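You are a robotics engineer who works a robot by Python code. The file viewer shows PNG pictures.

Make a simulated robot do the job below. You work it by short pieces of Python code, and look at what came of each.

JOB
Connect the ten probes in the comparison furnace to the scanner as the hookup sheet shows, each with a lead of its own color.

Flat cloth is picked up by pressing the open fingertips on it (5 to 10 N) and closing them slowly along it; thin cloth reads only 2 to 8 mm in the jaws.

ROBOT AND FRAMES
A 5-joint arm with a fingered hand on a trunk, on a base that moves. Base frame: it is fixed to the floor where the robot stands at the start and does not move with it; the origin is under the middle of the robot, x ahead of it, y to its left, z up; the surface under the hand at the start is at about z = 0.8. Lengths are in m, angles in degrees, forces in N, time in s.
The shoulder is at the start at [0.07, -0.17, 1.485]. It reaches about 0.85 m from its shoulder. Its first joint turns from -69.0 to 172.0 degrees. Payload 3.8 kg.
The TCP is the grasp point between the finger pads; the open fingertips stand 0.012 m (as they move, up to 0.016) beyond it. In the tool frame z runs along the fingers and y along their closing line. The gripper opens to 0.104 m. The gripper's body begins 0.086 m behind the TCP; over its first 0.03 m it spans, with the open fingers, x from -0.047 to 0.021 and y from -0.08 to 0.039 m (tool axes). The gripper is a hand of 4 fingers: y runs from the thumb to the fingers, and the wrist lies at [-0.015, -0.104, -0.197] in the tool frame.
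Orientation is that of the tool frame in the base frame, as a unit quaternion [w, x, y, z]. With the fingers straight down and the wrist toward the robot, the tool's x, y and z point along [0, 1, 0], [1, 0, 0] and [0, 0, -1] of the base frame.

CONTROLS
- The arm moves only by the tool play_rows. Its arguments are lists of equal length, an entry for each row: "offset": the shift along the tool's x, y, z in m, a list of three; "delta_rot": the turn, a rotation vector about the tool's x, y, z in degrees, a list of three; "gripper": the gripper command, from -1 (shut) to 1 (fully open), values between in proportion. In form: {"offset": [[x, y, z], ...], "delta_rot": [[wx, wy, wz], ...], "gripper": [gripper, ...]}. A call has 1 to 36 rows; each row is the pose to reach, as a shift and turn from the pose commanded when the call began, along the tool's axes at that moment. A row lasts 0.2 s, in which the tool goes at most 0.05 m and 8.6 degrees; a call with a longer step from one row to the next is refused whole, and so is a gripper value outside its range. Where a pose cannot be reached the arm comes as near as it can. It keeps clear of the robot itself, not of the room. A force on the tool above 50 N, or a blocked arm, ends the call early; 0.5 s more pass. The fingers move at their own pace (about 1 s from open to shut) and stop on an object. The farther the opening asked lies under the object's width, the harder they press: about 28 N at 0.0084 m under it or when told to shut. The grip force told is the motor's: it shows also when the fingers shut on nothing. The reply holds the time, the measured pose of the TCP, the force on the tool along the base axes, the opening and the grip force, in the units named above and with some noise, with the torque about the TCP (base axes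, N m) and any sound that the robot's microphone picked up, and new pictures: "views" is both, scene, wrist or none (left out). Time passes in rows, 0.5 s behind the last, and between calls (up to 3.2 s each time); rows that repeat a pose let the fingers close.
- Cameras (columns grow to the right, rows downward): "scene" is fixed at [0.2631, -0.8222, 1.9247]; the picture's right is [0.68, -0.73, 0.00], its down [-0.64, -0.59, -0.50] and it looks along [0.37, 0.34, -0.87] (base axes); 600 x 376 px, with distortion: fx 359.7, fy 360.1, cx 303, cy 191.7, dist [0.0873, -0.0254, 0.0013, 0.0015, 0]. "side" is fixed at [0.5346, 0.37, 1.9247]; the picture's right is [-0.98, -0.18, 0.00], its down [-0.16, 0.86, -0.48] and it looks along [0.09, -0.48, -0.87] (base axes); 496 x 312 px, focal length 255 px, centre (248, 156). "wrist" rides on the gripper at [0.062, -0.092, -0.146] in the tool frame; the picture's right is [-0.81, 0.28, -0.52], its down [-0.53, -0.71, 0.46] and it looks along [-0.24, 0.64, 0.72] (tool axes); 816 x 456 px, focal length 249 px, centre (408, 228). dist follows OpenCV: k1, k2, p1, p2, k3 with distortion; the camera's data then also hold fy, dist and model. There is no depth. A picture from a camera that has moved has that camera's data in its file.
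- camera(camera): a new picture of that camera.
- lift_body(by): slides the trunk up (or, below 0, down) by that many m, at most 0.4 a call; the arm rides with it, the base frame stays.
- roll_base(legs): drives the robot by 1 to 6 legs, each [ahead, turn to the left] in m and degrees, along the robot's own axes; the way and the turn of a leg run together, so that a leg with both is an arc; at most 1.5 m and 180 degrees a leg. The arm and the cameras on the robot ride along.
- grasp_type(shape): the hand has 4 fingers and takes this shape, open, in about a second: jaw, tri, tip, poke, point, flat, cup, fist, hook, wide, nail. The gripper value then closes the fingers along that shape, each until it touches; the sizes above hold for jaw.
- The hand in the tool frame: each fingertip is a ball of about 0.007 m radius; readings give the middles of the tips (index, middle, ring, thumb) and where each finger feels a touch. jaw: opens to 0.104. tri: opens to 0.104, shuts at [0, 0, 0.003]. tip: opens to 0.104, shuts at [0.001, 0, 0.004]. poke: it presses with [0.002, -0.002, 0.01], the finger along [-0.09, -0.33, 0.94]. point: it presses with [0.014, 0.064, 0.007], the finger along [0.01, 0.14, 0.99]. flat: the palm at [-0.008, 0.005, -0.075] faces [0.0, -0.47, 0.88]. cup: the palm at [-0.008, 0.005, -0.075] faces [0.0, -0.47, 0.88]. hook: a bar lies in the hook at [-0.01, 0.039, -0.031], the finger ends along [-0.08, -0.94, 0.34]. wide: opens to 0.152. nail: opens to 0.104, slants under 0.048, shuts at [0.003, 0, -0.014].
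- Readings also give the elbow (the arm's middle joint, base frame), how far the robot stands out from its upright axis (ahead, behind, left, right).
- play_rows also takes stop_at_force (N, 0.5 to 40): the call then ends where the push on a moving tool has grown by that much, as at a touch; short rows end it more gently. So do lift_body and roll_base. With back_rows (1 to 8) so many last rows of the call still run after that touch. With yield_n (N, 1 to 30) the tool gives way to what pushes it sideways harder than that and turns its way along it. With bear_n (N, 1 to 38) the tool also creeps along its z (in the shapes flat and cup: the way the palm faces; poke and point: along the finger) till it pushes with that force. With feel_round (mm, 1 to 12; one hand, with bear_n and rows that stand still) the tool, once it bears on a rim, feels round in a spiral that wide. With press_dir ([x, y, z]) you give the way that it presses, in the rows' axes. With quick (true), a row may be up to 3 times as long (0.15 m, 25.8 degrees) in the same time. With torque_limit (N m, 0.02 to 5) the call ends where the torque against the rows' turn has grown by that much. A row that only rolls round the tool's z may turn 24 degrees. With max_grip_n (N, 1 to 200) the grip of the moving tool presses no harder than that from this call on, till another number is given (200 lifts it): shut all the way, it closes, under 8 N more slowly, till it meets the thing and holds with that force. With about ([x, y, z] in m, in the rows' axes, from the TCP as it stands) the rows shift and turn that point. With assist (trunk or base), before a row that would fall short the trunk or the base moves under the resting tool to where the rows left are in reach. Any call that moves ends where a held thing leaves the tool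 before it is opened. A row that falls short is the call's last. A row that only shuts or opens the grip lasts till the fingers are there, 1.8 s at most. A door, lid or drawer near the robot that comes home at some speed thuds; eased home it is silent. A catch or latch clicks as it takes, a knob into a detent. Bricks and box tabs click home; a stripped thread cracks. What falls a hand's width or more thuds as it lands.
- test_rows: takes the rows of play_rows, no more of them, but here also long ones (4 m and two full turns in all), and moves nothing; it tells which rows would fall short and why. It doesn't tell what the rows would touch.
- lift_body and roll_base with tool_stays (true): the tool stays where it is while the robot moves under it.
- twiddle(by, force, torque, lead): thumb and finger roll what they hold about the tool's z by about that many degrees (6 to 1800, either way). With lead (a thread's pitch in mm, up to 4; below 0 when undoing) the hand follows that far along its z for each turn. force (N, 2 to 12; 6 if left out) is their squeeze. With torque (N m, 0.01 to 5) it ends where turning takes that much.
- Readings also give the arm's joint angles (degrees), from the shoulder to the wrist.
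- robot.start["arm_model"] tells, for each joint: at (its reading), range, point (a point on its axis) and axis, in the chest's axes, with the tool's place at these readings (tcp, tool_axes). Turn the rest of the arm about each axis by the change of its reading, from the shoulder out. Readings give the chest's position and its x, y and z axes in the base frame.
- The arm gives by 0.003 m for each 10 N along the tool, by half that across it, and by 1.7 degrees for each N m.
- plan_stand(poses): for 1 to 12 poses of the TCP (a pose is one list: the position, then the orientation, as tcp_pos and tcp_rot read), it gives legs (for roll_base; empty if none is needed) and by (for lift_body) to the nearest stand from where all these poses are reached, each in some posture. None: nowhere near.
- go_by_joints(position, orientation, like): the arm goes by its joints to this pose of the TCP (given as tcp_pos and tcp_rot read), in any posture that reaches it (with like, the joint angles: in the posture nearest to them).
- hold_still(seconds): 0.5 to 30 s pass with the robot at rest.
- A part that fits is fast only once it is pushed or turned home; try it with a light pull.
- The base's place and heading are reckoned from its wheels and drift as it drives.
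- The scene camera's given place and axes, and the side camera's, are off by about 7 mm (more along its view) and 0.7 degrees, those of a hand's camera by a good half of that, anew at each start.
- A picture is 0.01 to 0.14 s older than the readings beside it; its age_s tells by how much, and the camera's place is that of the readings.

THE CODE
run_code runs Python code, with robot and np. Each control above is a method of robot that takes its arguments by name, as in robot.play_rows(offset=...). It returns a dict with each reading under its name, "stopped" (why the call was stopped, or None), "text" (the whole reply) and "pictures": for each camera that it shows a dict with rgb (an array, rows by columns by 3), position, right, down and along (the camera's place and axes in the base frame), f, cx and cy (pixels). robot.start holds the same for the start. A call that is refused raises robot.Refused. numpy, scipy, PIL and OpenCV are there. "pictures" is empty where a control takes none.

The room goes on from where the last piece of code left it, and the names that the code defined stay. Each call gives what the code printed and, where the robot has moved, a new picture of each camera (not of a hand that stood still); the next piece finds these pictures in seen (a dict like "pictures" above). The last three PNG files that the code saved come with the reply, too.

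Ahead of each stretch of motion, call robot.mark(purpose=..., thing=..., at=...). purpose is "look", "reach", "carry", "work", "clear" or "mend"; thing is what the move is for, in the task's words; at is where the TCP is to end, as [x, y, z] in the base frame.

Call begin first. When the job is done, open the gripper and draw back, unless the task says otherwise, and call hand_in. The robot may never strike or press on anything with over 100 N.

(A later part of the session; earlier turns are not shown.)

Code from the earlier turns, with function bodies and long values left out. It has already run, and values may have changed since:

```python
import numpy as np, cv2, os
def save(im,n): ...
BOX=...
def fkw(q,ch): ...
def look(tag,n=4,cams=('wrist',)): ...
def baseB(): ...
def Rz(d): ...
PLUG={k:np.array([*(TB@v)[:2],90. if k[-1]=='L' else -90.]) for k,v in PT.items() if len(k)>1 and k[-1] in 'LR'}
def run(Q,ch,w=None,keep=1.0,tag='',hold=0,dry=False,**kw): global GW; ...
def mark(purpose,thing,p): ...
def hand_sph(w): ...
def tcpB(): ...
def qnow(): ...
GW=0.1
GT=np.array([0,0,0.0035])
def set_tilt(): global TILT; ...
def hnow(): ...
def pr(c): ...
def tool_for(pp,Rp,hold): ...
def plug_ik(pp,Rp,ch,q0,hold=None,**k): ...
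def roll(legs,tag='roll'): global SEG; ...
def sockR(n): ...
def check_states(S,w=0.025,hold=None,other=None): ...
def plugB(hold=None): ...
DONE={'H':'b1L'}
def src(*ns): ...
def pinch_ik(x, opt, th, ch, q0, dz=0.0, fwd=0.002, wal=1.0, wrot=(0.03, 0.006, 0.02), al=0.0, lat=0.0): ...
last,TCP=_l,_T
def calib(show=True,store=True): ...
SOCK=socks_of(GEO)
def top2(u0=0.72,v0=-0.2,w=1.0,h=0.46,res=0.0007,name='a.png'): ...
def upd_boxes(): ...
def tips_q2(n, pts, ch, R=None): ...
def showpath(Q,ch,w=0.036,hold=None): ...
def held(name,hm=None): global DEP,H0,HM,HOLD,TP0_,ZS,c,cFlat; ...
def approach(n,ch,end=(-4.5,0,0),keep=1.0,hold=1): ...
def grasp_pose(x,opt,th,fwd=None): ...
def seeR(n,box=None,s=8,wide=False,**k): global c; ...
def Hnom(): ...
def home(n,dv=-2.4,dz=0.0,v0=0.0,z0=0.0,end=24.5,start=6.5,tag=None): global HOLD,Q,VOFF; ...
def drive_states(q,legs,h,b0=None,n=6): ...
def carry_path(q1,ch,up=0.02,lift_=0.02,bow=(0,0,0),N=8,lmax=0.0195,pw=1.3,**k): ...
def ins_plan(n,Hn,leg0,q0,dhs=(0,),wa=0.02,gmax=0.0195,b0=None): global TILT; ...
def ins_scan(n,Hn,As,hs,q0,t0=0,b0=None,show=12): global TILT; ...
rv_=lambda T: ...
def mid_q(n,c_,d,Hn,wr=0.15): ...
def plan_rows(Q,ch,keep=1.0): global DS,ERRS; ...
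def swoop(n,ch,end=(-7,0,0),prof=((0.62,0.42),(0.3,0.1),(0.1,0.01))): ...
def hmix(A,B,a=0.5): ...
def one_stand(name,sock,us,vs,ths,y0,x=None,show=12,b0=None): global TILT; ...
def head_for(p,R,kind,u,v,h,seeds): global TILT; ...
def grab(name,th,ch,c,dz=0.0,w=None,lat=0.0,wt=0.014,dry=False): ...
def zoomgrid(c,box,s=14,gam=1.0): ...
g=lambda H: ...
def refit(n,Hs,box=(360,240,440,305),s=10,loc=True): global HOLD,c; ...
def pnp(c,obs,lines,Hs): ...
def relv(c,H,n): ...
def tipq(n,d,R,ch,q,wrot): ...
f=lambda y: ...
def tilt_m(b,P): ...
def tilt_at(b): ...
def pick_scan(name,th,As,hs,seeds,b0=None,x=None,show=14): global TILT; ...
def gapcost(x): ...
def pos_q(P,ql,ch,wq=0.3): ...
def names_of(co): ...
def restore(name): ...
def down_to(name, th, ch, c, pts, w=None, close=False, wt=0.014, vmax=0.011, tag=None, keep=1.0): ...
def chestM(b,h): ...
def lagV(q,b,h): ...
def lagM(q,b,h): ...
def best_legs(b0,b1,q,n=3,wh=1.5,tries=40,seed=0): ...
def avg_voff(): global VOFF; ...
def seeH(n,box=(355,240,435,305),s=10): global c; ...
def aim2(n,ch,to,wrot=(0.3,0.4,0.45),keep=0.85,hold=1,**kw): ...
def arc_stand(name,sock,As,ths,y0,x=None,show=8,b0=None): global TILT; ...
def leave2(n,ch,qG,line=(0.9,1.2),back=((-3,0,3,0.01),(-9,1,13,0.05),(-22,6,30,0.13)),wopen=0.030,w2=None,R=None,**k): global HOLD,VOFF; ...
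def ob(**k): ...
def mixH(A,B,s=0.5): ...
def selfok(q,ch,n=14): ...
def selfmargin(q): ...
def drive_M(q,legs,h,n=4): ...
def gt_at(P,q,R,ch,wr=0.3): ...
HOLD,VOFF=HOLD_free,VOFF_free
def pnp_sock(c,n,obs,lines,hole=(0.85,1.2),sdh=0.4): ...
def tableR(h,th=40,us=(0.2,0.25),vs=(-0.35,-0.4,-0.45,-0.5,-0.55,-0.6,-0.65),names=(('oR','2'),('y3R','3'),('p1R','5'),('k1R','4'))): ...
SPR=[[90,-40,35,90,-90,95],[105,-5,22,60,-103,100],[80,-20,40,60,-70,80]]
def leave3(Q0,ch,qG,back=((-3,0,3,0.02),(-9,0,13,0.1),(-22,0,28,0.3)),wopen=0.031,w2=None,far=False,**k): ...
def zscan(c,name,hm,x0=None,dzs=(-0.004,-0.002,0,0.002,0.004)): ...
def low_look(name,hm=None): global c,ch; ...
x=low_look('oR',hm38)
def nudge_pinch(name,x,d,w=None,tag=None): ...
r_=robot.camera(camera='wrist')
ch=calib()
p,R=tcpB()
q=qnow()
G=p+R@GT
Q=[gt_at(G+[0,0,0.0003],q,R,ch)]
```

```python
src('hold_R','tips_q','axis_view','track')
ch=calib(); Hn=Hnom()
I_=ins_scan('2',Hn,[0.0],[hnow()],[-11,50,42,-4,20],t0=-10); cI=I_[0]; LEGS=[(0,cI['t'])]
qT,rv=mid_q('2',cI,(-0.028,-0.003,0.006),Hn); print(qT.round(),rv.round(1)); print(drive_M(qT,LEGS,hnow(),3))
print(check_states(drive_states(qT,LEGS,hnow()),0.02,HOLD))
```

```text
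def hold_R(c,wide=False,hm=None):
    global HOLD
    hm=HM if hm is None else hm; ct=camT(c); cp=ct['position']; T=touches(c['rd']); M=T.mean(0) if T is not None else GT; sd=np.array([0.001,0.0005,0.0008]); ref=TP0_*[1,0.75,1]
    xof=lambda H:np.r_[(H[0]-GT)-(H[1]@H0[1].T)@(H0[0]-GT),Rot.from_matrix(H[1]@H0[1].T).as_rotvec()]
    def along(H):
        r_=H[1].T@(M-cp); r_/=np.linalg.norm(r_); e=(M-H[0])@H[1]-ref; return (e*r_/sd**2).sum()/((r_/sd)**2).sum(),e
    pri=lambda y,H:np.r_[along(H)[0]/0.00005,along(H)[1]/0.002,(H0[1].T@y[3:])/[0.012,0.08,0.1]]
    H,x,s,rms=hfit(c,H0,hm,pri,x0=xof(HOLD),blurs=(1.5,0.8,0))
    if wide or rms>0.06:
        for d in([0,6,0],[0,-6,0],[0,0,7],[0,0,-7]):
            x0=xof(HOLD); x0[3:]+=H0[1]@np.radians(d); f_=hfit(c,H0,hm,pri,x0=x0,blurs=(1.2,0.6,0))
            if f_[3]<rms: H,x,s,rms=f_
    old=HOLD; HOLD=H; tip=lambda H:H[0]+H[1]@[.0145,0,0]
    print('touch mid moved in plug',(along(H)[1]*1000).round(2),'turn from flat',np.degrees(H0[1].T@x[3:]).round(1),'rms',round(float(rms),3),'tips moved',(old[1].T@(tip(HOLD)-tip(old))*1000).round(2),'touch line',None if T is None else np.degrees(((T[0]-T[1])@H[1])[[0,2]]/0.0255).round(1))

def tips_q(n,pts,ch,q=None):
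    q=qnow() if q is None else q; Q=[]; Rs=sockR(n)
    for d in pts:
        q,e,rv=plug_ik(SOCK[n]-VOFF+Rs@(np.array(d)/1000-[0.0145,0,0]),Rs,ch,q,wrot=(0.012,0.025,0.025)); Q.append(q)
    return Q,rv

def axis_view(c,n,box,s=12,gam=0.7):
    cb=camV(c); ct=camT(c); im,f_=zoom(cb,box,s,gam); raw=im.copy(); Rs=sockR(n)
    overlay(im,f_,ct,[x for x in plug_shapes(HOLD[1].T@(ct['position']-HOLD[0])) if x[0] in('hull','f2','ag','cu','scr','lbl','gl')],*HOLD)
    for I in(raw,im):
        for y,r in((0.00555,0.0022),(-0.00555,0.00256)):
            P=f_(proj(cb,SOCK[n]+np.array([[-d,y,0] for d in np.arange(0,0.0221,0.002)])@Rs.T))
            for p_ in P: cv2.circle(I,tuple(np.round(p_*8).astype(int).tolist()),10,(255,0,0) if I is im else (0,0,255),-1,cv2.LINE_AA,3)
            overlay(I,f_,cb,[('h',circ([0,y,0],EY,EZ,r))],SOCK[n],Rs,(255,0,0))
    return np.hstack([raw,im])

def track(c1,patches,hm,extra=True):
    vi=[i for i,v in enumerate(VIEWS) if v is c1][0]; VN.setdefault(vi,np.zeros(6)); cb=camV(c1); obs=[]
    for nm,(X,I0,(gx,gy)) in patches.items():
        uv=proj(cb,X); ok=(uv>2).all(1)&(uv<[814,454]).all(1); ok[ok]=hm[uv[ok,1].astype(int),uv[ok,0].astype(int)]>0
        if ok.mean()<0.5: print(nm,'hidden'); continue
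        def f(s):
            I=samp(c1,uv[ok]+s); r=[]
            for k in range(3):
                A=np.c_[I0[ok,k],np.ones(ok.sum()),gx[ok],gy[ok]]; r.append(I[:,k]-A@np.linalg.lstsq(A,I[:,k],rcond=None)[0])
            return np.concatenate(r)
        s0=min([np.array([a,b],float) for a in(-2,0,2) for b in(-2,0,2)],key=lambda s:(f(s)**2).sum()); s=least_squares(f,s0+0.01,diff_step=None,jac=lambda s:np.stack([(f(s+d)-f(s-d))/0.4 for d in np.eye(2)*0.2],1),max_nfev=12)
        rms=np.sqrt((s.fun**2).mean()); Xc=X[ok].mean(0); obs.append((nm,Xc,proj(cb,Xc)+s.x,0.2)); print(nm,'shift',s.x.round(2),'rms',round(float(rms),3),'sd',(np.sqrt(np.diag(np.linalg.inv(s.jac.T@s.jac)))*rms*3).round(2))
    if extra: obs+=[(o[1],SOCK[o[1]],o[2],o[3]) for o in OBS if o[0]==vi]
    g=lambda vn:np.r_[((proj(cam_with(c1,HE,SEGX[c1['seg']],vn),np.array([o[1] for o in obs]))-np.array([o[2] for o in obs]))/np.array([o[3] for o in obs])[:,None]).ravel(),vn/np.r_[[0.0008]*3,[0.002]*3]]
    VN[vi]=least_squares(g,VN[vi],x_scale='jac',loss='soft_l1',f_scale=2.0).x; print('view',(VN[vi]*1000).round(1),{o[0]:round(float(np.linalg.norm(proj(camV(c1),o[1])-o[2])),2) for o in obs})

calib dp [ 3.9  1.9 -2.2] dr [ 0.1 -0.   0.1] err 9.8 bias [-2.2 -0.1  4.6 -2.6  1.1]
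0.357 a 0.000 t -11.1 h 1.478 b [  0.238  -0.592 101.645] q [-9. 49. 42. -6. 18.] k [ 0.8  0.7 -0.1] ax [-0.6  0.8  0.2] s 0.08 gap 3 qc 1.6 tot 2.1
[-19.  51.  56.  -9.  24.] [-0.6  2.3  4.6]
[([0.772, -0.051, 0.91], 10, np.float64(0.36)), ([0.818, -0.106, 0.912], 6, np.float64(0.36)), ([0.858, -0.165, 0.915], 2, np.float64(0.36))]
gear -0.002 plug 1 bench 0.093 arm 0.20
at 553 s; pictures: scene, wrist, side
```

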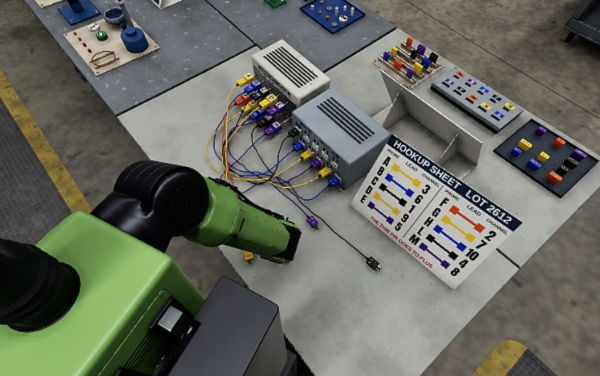

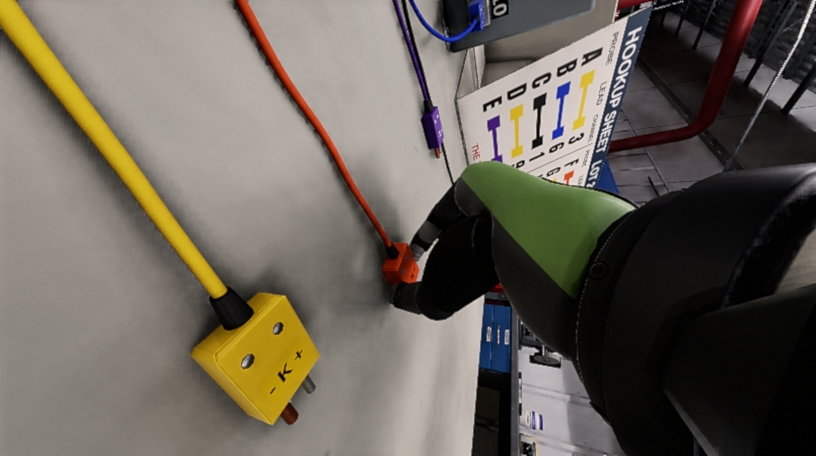

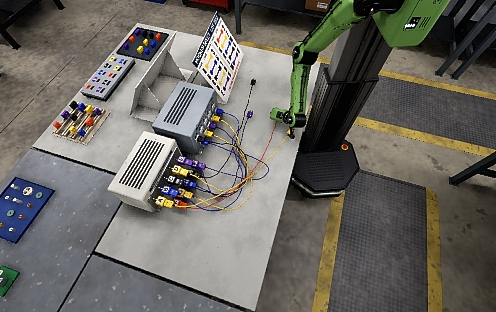

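```python
chI=chestM(cI['b'],hnow()); qM=pos_q(np.array([0.79,-0.245,0.925]),qnow()+(qT-qnow())*0.8,chI); print(qM.round(),drive_M(qM,LEGS,hnow(),3)); print(check_states(drive_states(qM,LEGS,hnow()),0.02,HOLD))
Q=carry_path(qM,ch,up=0.028,lift_=0.025,pw=1.0); showpath(Q,ch,0.025,HOLD); run(Q,ch,keep=0.3,dry=True); print(ERRS)
```

```text
[-38.  56.  86. -36.  38.] [([0.72, -0.142, 0.921], 7, np.float64(0.36)), ([0.758, -0.192, 0.923], 4, np.float64(0.36)), ([0.79, -0.245, 0.925], 2, np.float64(0.36))]
gear 0.064 plug 8 bench 0.102 arm 0.25
[[0.6, -0.4, 0.83], [0.62, -0.36, 0.85], [0.64, -0.32, 0.87], [0.65, -0.29, 0.89], [0.67, -0.26, 0.9], [0.68, -0.23, 0.91], [0.7, -0.2, 0.92], [0.71, -0.16, 0.92], [0.72, -0.14, 0.92]]
[[-24.0, 24.0, 77.0, -100.0, 95.0], [-28.0, 33.0, 89.0, -94.0, 76.0], [-34.0, 43.0, 96.0, -77.0, 62.0], [-39.0, 52.0, 94.0, -56.0, 49.0], [-38.0, 56.0, 86.0, -36.0, 38.0]]
18 rows gear 0.111 plug 1 bench 0.016 arm 0.21 max gap 0.007
dry ok 18 (np.float64(0.02633070046727896), np.float64(6.786352173901497))
[10, 10, 10, 10, 10, 10, 10, 10, 10, 10, 10, 9, 9, 9, 8, 8, 8, 8]
at 553 s; pictures: scene, wrist, side
```

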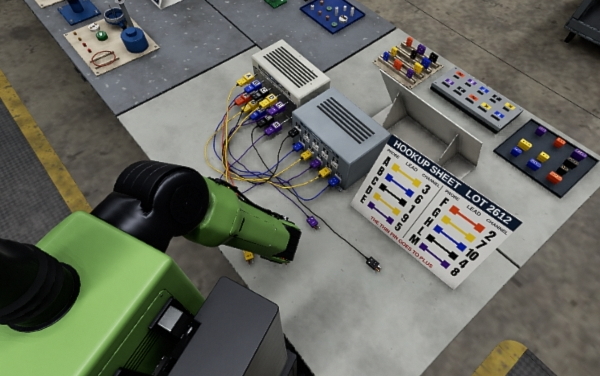

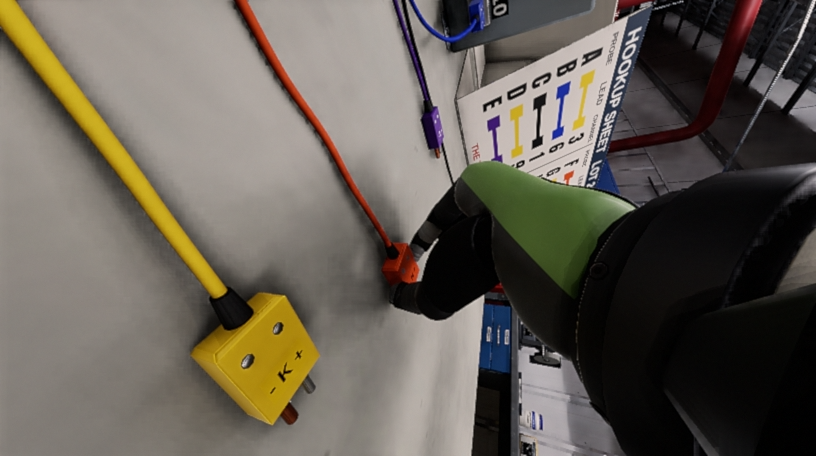

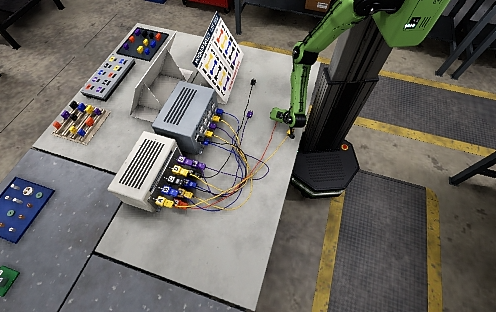

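```python
mark('carry','orange lead, plug for channel 2',fkw(qT,chI)[2]); r=run(Q,ch,keep=0.3,tag='carry 2')
if r and not r['stopped']:
    roll(LEGS); seeR('2',wide=True)
```

```text
[carry 2] 18 rows; miss mm [-4.1 -3.3  3.6] deg [-0.16  0.    0.17]
tcpB [ 0.7186 -0.1448  0.924 ] q [-39.7  57.6  87.8 -37.8  39.2] F [ 0.1298 -0.1821 -0.9   ] w 0.0205 ff 12.5 base [  0.238  -0.592 112.712] tilt [0.7  0.28] stop None
['touch: [[0.0011, 0.0154, 0.0047], -, -, [-0.0003, -0.0108, 0.0035]]']
tcpB [ 0.7926 -0.2509  0.9237] q [-39.5  57.1  85.6 -35.3  39. ] F [-0.3952 -0.062  -0.5   ] w 0.0205 ff 12.8 base [  0.238  -0.595 101.912] tilt [0.11 0.04] stop None
located: shift [ 2.7 -2.2 -0.1] view [ 0.  -0.  -0.1  0.2  0.1 -0. ] px {'5': 0.03, '4': 0.01, '10': 0.46, '9': 0.2}
touch mid moved in plug [-0.17  0.09  0.07] turn from flat [ 0.4 -0.5 -0.4] rms 0.042 tips moved [ 0.1  -0.32  0.3 ] touch line [ 2.4 -5.2]
pin tips from 2: mm [-92.09 -91.7   11.56] roll,pitch,yaw [-10.3   5.    0.4]
at 559 s; pictures: scene, wrist, side, a.png
```

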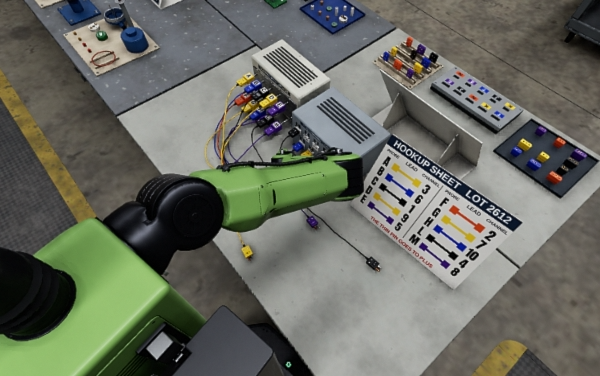

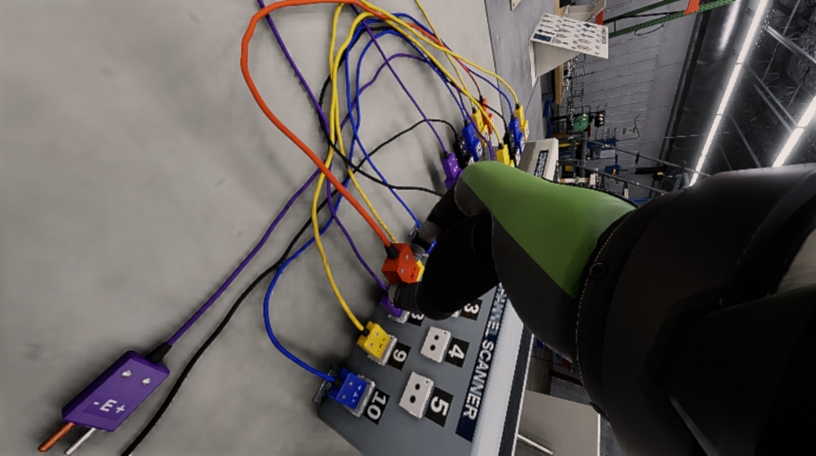

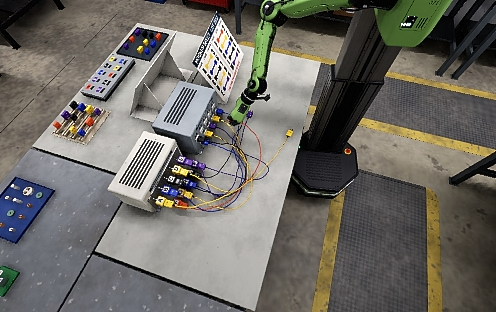

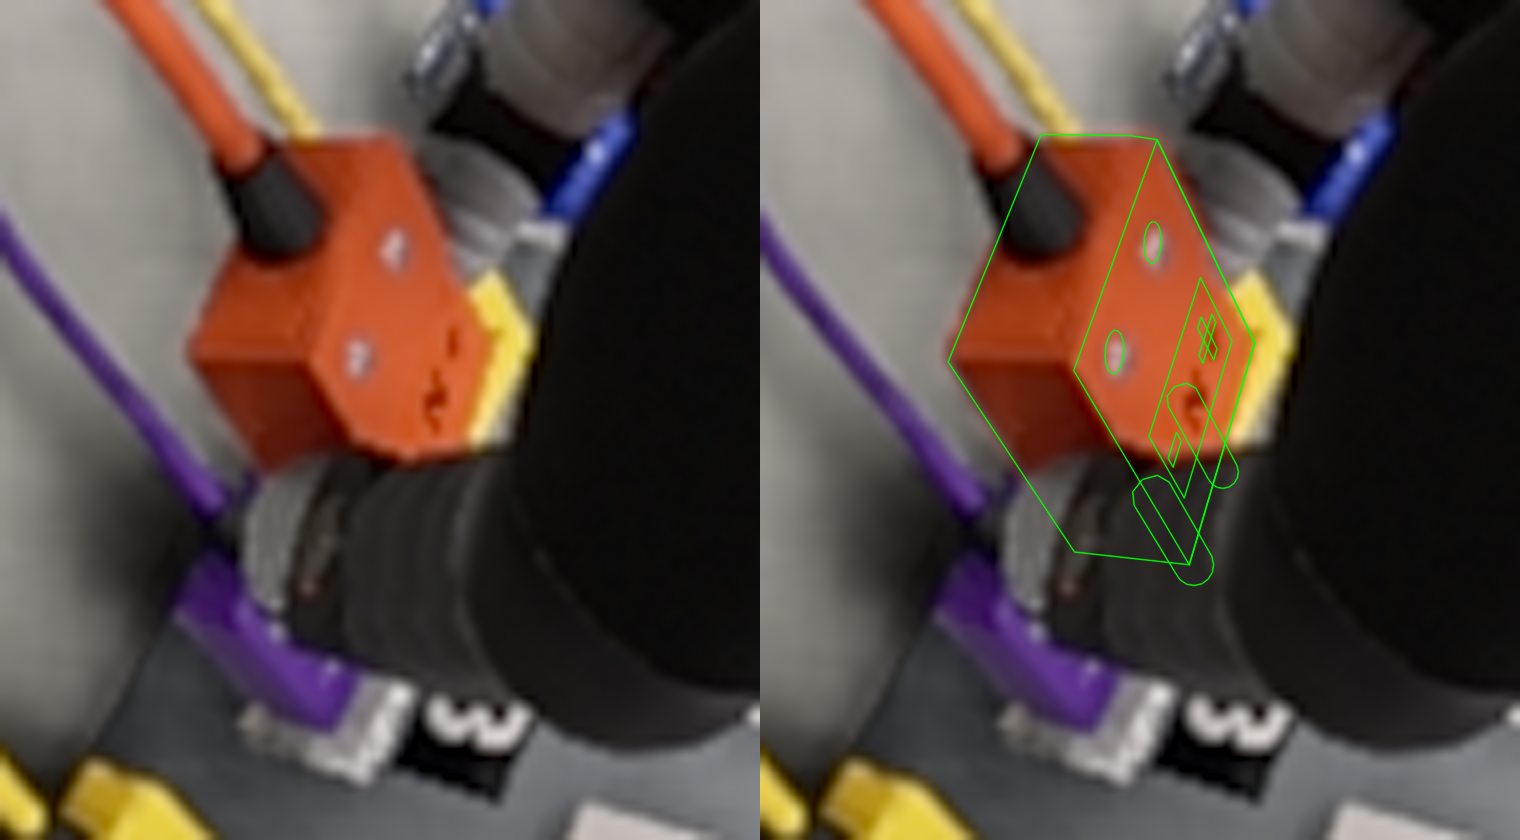

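```python
set_tilt(); ch=calib(); q,e,rv=plug_ik(SOCK['2']-[0.0145,0,0],sockR('2'),ch,cI['q'],HOLD,wrot=(0.012,0.025,0.025)); print(q.round(),rv.round(1)); cI['q']=q
qT,e,rv=plug_ik(SOCK['2']-VOFF+[-0.0145-0.015,-0.001,0.002],sockR('2'),ch,q,HOLD,wrot=(0.012,0.025,0.025)); print(qT.round(),rv.round(1))
Q=carry_path(qT,ch,up=0.0,lift_=0.004,pw=1.0,bow=(-0.012,0.010,0),vmax=0.028,ramp=3); showpath(Q,ch,0.02,HOLD); run(Q,ch,keep=0.3,dry=True); print(ERRS)
for q in Q[-6:]: print(fkw(q,ch)[2].round(3),check_states([(q,ch)],0.02,HOLD))
```

```text
calib dp [ 3.4  3.9 -3.5] dr [ 0.1  0.1 -0.2] err 5.7 bias [-0.9  0.7  2.1 -1.4  0.4]
[-10.  49.  47. -12.  18.] [-1.   0.3  0.1]
[-13.  49.  53. -17.  20.] [-2.1  0.6  0.1]
[[0.8, -0.23, 0.92], [0.82, -0.19, 0.92], [0.86, -0.17, 0.92], [0.87, -0.16, 0.91]]
[[-36.0, 56.0, 82.0, -33.0, 36.0], [-18.0, 51.0, 59.0, -19.0, 21.0]]
8 rows gear 0.007 scanner bench 0.098 arm 0.21 max gap 0.001
dry ok 8 (np.float64(0.026813704704425335), np.float64(2.34398799372567))
[4, 4, 4, 3, 3, 2, 2, 1]
[ 0.809 -0.215  0.924] gear 0.066 plug 8 bench 0.108 arm 0.25
[ 0.825 -0.193  0.924] gear 0.053 scanner bench 0.109 arm 0.24
[ 0.846 -0.176  0.924] gear 0.033 scanner bench 0.110 arm 0.23
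[ 0.862 -0.166  0.922] gear 0.016 scanner bench 0.108 arm 0.22
[ 0.869 -0.163  0.916] gear 0.009 scanner bench 0.102 arm 0.21
[ 0.871 -0.163  0.911] gear 0.007 scanner bench 0.098 arm 0.21
at 559 s; pictures: scene, wrist, side
```

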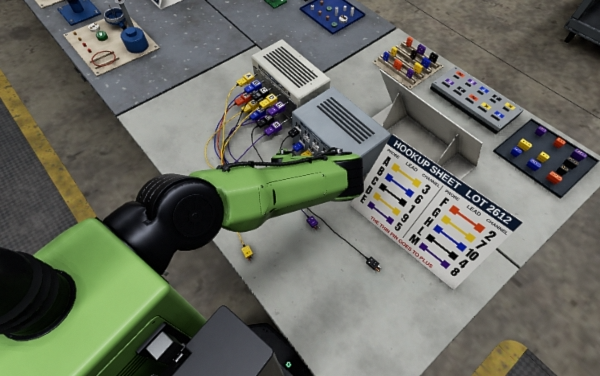

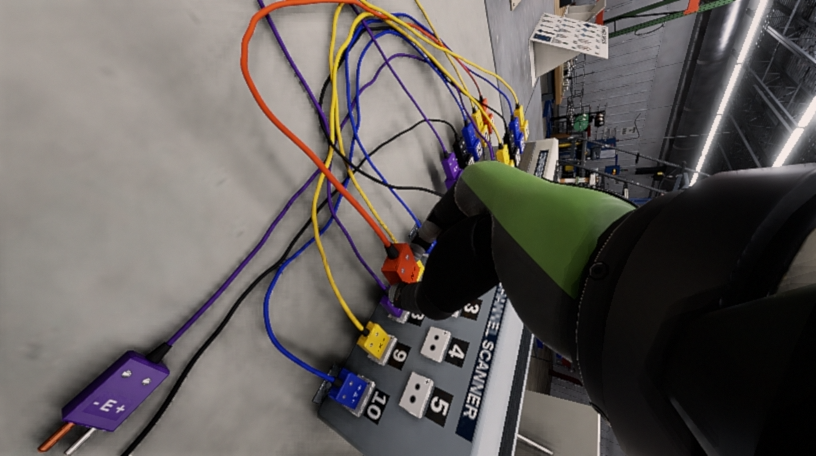

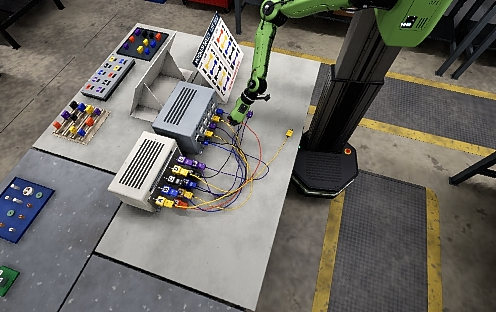

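```python
mark('carry','orange lead, plug for channel 2',fkw(qT,ch)[2]); r=run(Q,ch,keep=0.5,tag='line up 2',hold=1); seeR('2')
p,R=tool_for(SOCK['2'],sockR('2'),HOLD); H=hand_sph(0.019); P=p+H[:,:3]@R.T; i=(P[:,0]+H[:,3]).argmax(); print('knuckle at seat',(P[i]-SOCK['2']).round(4),H[i],BOX['scanner'],(p+R@[-0.0342,0.02,-0.0328]-SOCK['2']).round(4))
```

```text
[line up 2] 9 rows; miss mm [-0.2  0.8 -2.6] deg [0.   0.27 0.02]
tcpB [ 0.8708 -0.1619  0.9088] q [-12.8  49.   53.  -17.   19.7] F [ 0.0845 -1.2012 -0.9   ] w 0.0207 ff 12.7 base [  0.239  -0.595 101.788] tilt [0.14 0.04] stop None
['touch: [[0.0, 0.0134, 0.0032], -, -, [-0.0012, -0.0111, 0.0028]]']
located: shift [-0.4 -0.2  0. ] view [-0.1 -0.1 -0.1  0.1  0.1 -0.1] px {'4': 0.01, '3': 0.01, '8': 0.22, '7': 0.18}
touch mid moved in plug [-0.41  0.24  0.23] turn from flat [-0.7 -1.8  0.3] rms 0.04 tips moved [ 0.19 -0.36  1.15] touch line [ 0.  -1.6]
pin tips from 2: mm [-15.39  -0.75   0.38] roll,pitch,yaw [-3.3 -0.5  0.9]
knuckle at seat [-0.0073  0.0252  0.0475] [-0.033  0.028 -0.028  0.009] (0.917, 1.12, -0.365, -0.073, 0, 0.968) [-0.0095  0.0172  0.0519]
at 562 s; pictures: scene, wrist, side, a.png
```

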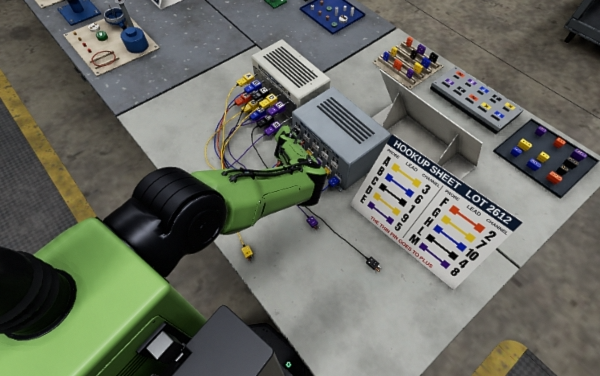

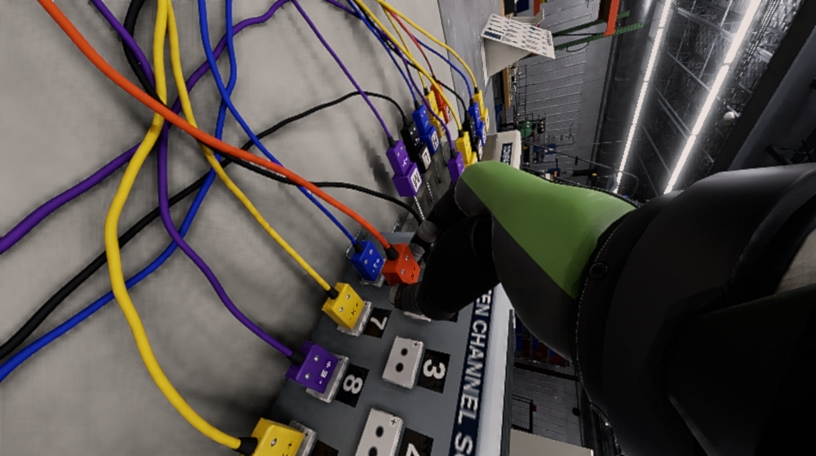

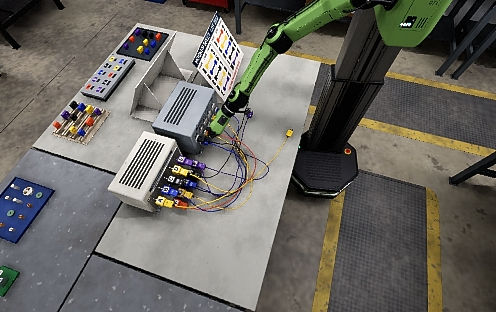

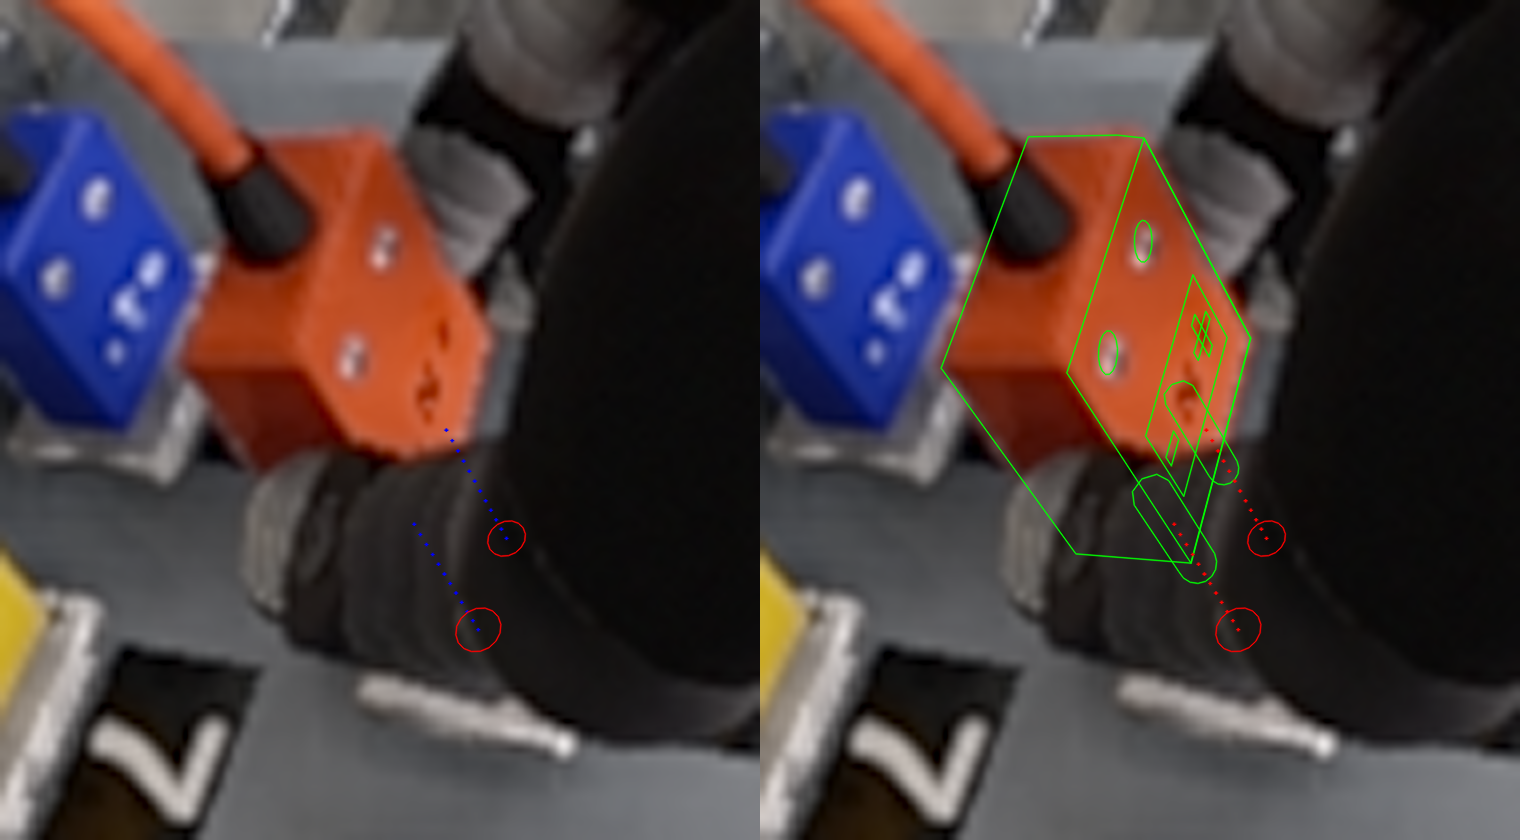

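```python
ch=calib(); mark('work','orange lead, plug into channel 2',tcpB()[0]+[0.013,0,0]); r=approach('2',ch,end=(-2.5,-0.1,0.1)); seeR('2')
```

```text
calib dp [3.1 1.9 0.7] dr [-0.  -0.2 -0.1] err 0.6 bias [-0.9  0.   2.1 -1.   0.3]
pin tips from 2: mm [-15.39  -0.75   0.38] roll,pitch,yaw [-3.3 -0.5  0.9]
end turn [-1.2  0.3  0.1]
[line up 2] 5 rows; miss mm [ 0.5 -1.   0.6] deg [-0.18 -0.06  0.09]
tcpB [ 0.884  -0.1621  0.9094] q [-11.1  49.1  48.4 -12.5  20.8] F [-0.4259  0.1363  0.2   ] w 0.0207 ff 12.4 base [  0.239  -0.596 101.819] tilt [0.15 0.02] stop None
['touch: [[-0.0002, 0.0136, 0.004], -, -, [-0.0003, -0.0112, 0.003]]']
located: shift [ 0.3  0.1 -0.1] view [-0.2  0.2 -0.6  0.8  0.5  0. ] px {'4': 0.06, '3': 0.05, '8': 0.59, '7': 0.37}
touch mid moved in plug [-0.08  0.04  0.02] turn from flat [-0.1 -1.6 -0. ] rms 0.044 tips moved [-0.3   0.11 -0.52] touch line [ 2.5 -1.7]
pin tips from 2: mm [-2.52 -0.54 -0.39] roll,pitch,yaw [-0.7  0.5 -0.3]
at 563 s; pictures: scene, wrist, side, a.png
```

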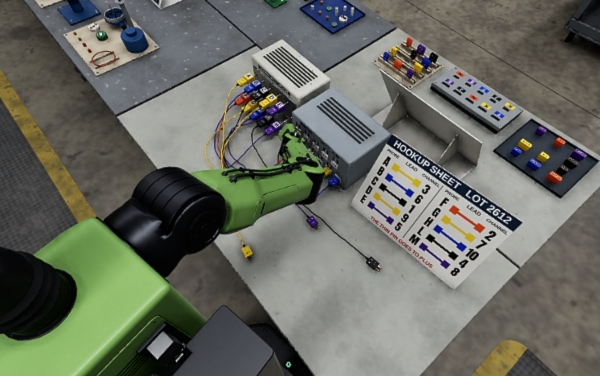

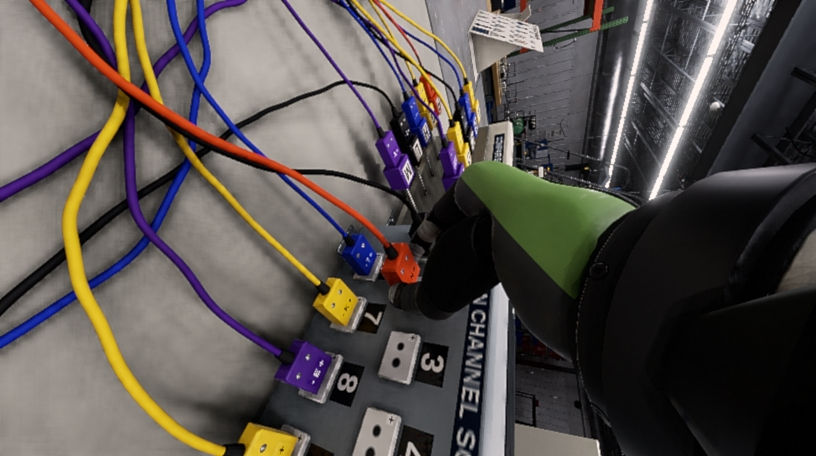

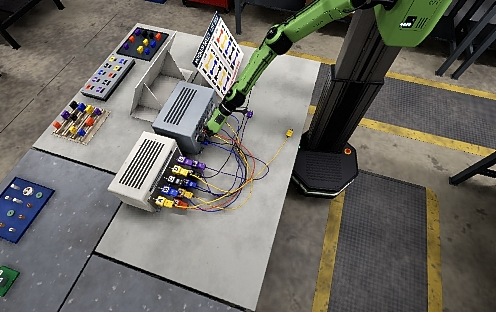

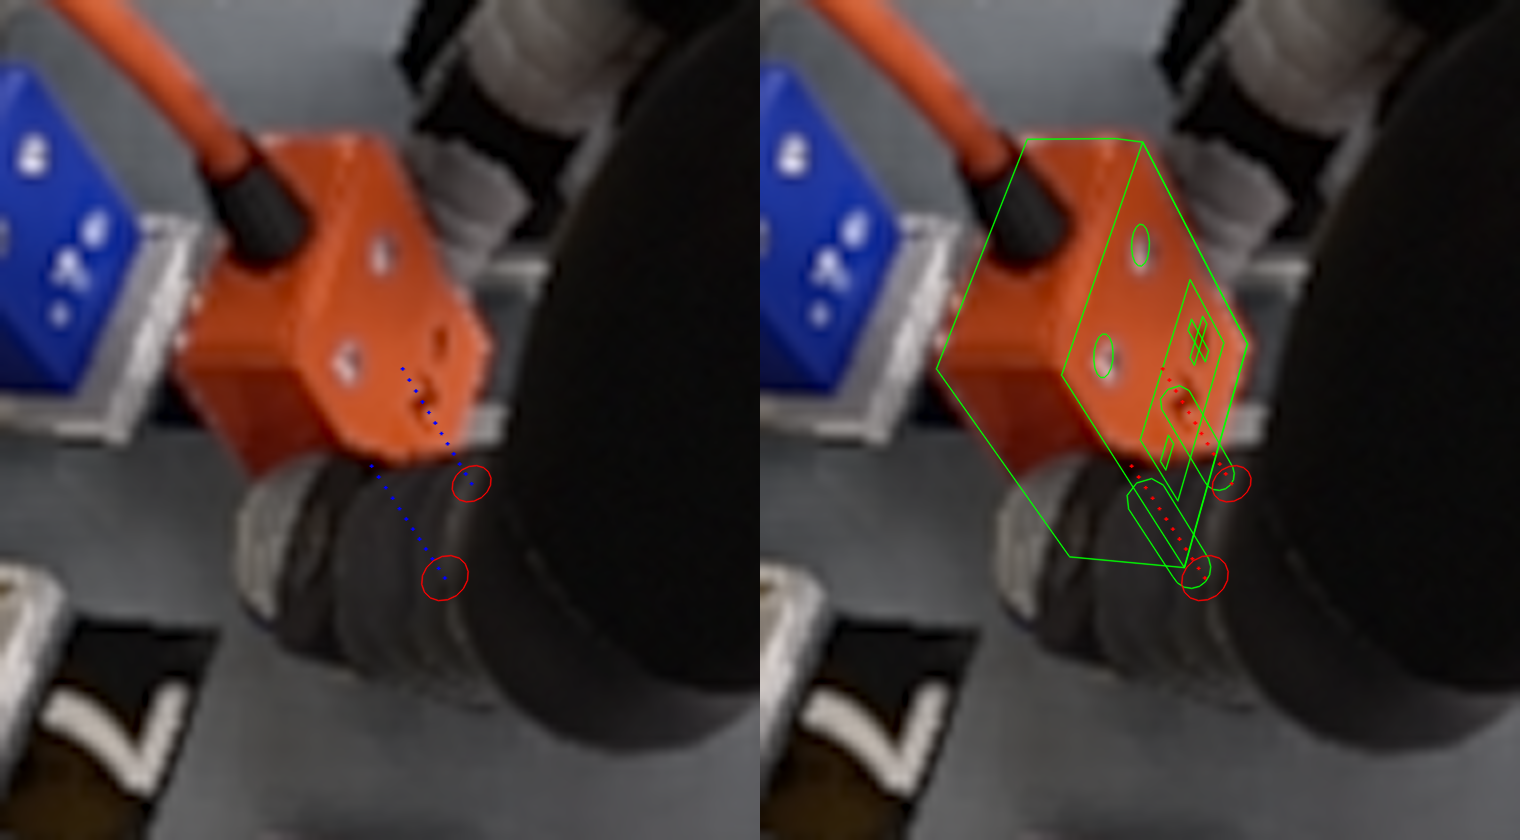

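```python
ch=calib(); HOLD_free=HOLD; VOFF_free=VOFF.copy(); Rk=plugB()[1]
Q=tips_q2('2',[(-1.6,-0.1,0.1),(-0.2,-0.05,0.15),(1.5,-0.1,0.1),(3.3,-0.1,0.1),(5,-0.15,0.1)],ch,R=Rk); r=run(Q,ch,tag='feed 2',hold=1,keep=1.0); seeR('2'); print(last['ft_torque'])
```

```text
calib dp [2.9 3.  0.3] dr [ 0.1 -0.1 -0.2] err 1.1 bias [-1.1  0.1  2.2 -1.1  0.2]
[feed 2] 6 rows; miss mm [-1.6  0.5  0.8] deg [-0.06  0.02  0.01]
tcpB [ 0.8898 -0.1611  0.9106] q [-10.   49.   46.  -10.6  20.1] F [-1.5504  0.8754 -0.1   ] w 0.022 ff 12.6 base [  0.238  -0.595 101.706] tilt [0.13 0.04] stop None
['touch: [[0.0002, 0.014, 0.0039], -, -, [0.0002, -0.011, 0.003]]']
located: shift [ 0.2  0.1 -0. ] view [ 0.1  0.3 -0.9  0.4  0.5  0.2] px {'4': 0.02, '3': 0.09, '8': 0.47, '7': 0.16, '6': 0.53}
touch mid moved in plug [-0.26  0.04 -0.17] turn from flat [ 0.9 -0.3 -0.9] rms 0.044 tips moved [-0.24 -0.1  -0.66] touch line [ 1.7 -2.3]
pin tips from 2: mm [ 3.45  0.49 -0.1 ] roll,pitch,yaw [ 0.9  1.6 -1.3]
[-0.03, 0.01, 0.04]
at 565 s; pictures: scene, wrist, side, a.png
```

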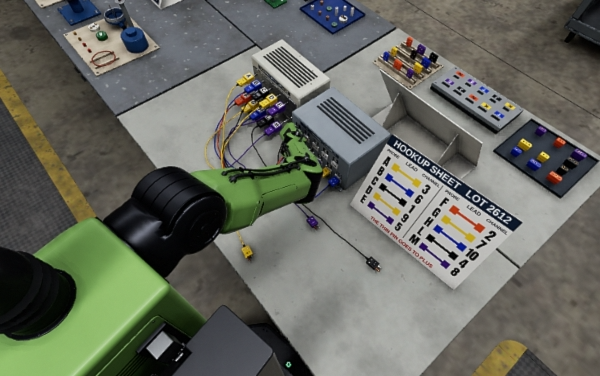

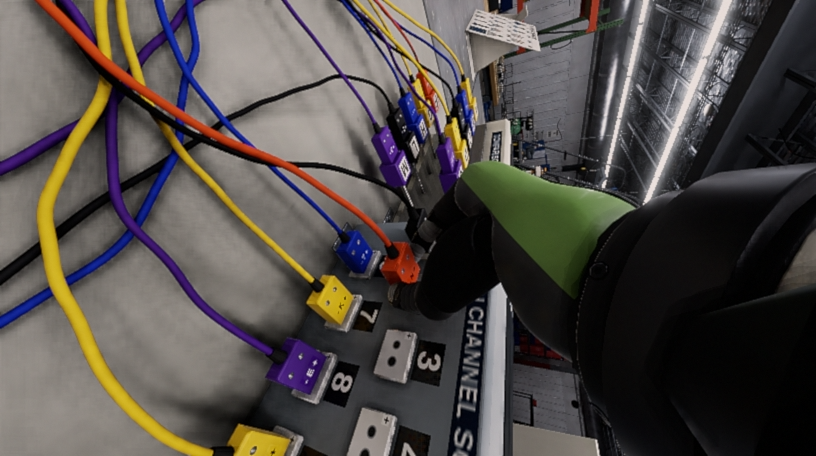

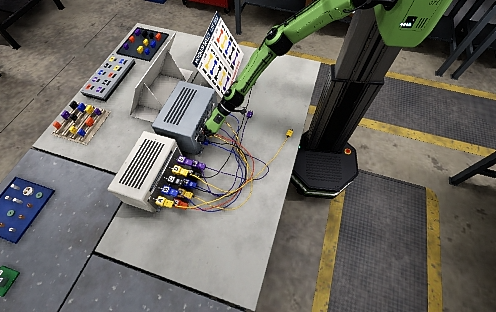

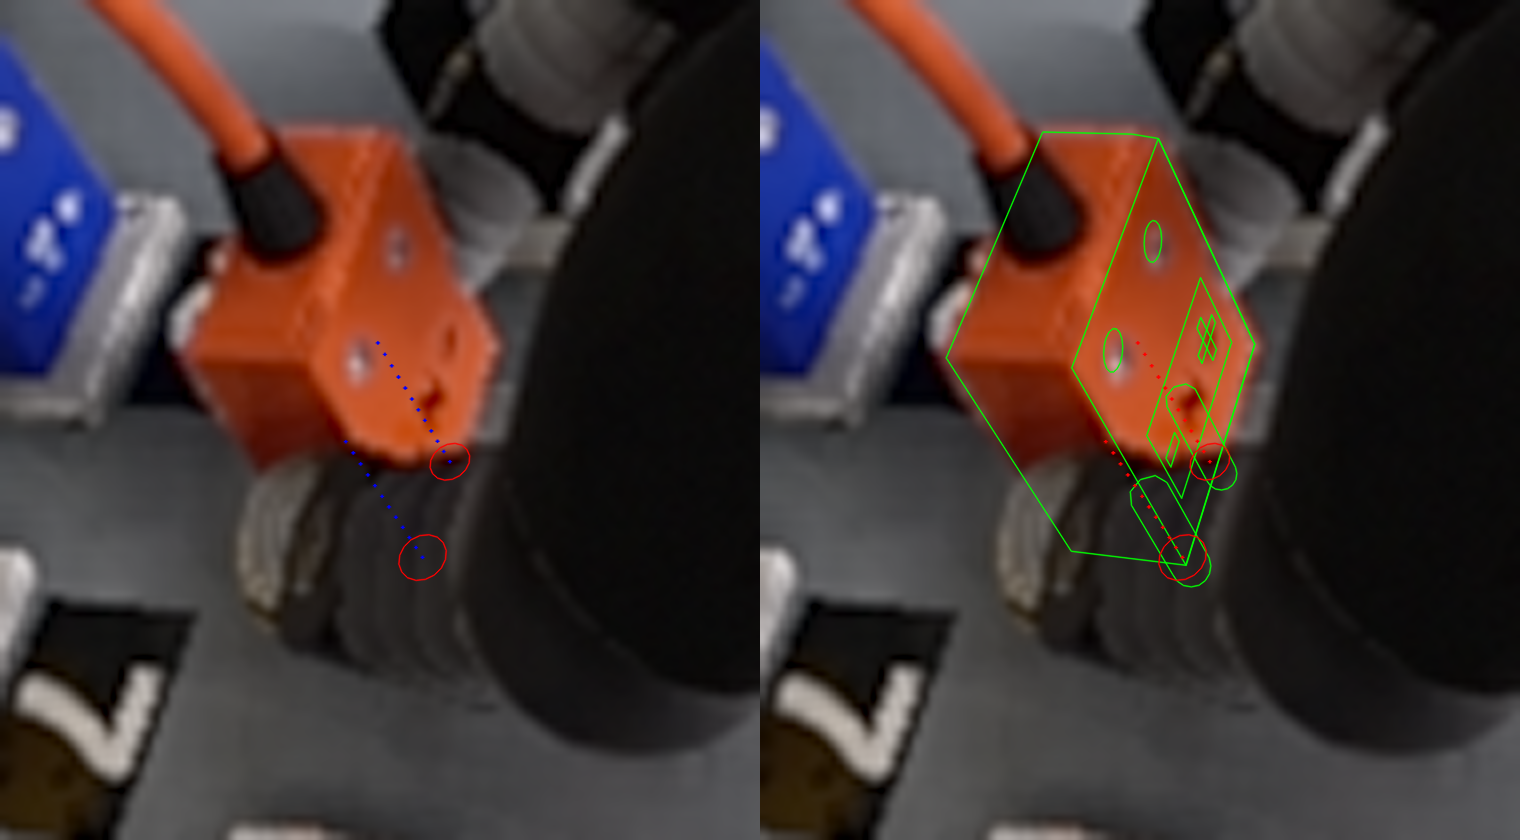

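```python
r=home('2',dv=-2.9,v0=-0.4,z0=-0.3,end=24.5)
c=look('at 2',8); save(zoomgrid(c,(355,220,450,320),s=9,gam=0.8),'a.png'); print(last['text'].split('\n')[3:5])
```

```text
[home 2] 8 rows; miss mm [-7.4  2.7  1.1] deg [0.16 0.44 0.07]
tcpB [ 0.9035 -0.1622  0.9101] q [-6.8 48.6 38.7 -4.2 18.4] F [-11.8961   1.7272   0.3   ] w 0.0208 ff 27.9 base [  0.238  -0.594 101.666] tilt [0.02 0.03] stop None
['touch: [[0.0011, 0.0154, 0.0042], -, -, [0.0019, -0.0092, 0.0028]]', 'heard: snap']
['wrist_force: [-11.5, 3.5, 0.3]', 'ft_torque: [-0.07, 0.03, 0.08]']
at 567 s; pictures: scene, wrist, side, a.png
```

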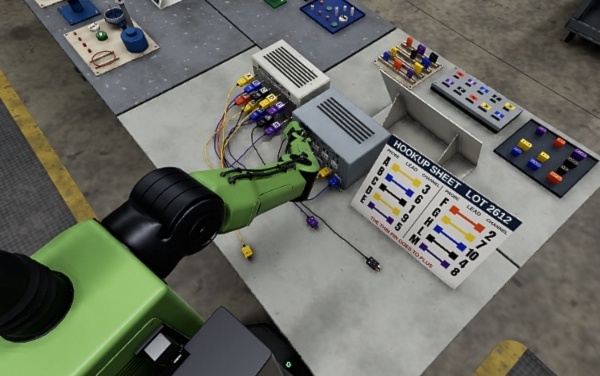

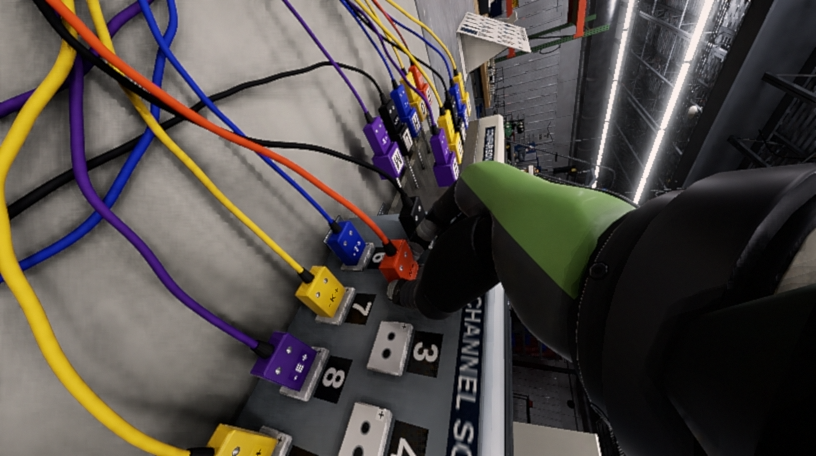

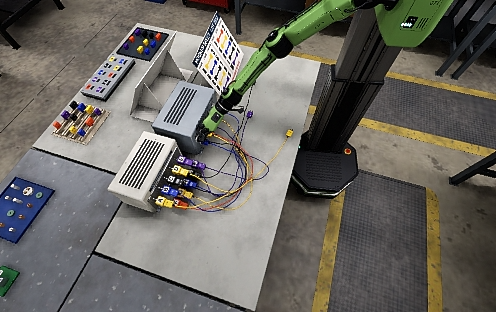

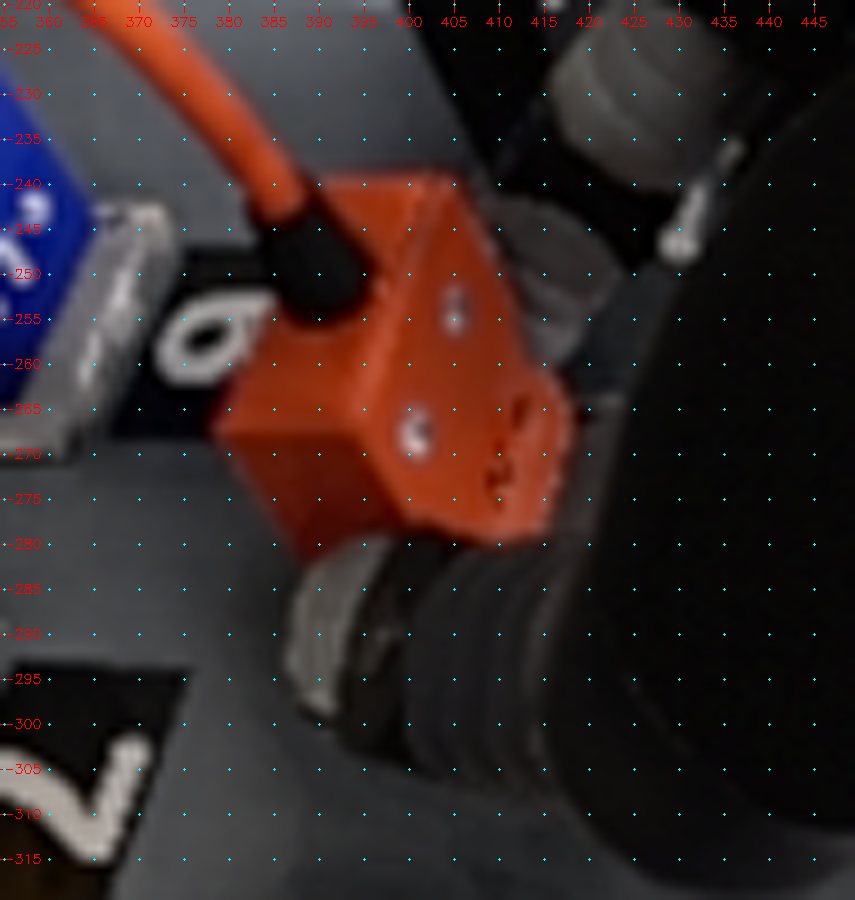

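```python
DONE['2']='oR'; upd_boxes(); TILT=tilt_at(baseB()); b0=baseB()
top2(u0=0.68,v0=-0.3,w=0.8,h=0.5,res=0.0006)
NAME='y3R'
for th in (38,40,42):
    cP=head_for(*grasp_pose(PLUG['y3R'],'R',th),'pick',b0[0],b0[1],hnow(),SPR); pr(cP)
    q,e,rv=pinch_ik(PLUG['y3R'],'R',th,ch,cP['q'],wrot=(0.03,0.02,0.012)); print('no turn',q.round(),rv.round(1))
```

```text
a 0.000 t 0.0 h 1.478 b [  0.238  -0.594 108.315] q [  -5.   16.   62. -106.  107.] k [-0.6  0.2 -0.5] ax [-0.2 -0.7  0.7] s 0.12 gap 7 qc 0.8 tot 0.8
no turn [   1.   15.   57. -107.  107.] [-1.5 -0.1 -8.4]
a 0.000 t 0.0 h 1.478 b [  0.238  -0.594 108.188] q [  -3.   16.   60. -107.  105.] k [-0.6  0.2 -0.5] ax [-0.2 -0.7  0.7] s 0.12 gap 7 qc 0.8 tot 0.8
no turn [   2.   15.   54. -107.  105.] [-1.4  0.  -8.3]
a 0.000 t 0.0 h 1.478 b [  0.238  -0.594 108.13 ] q [  -2.   16.   57. -107.  104.] k [-0.5  0.3 -0.5] ax [-0.2 -0.7  0.7] s 0.11 gap 6 qc 0.9 tot 0.9
no turn [   4.   15.   51. -107.  104.] [-1.4  0.1 -8.2]
at 567 s; pictures: a.png
```

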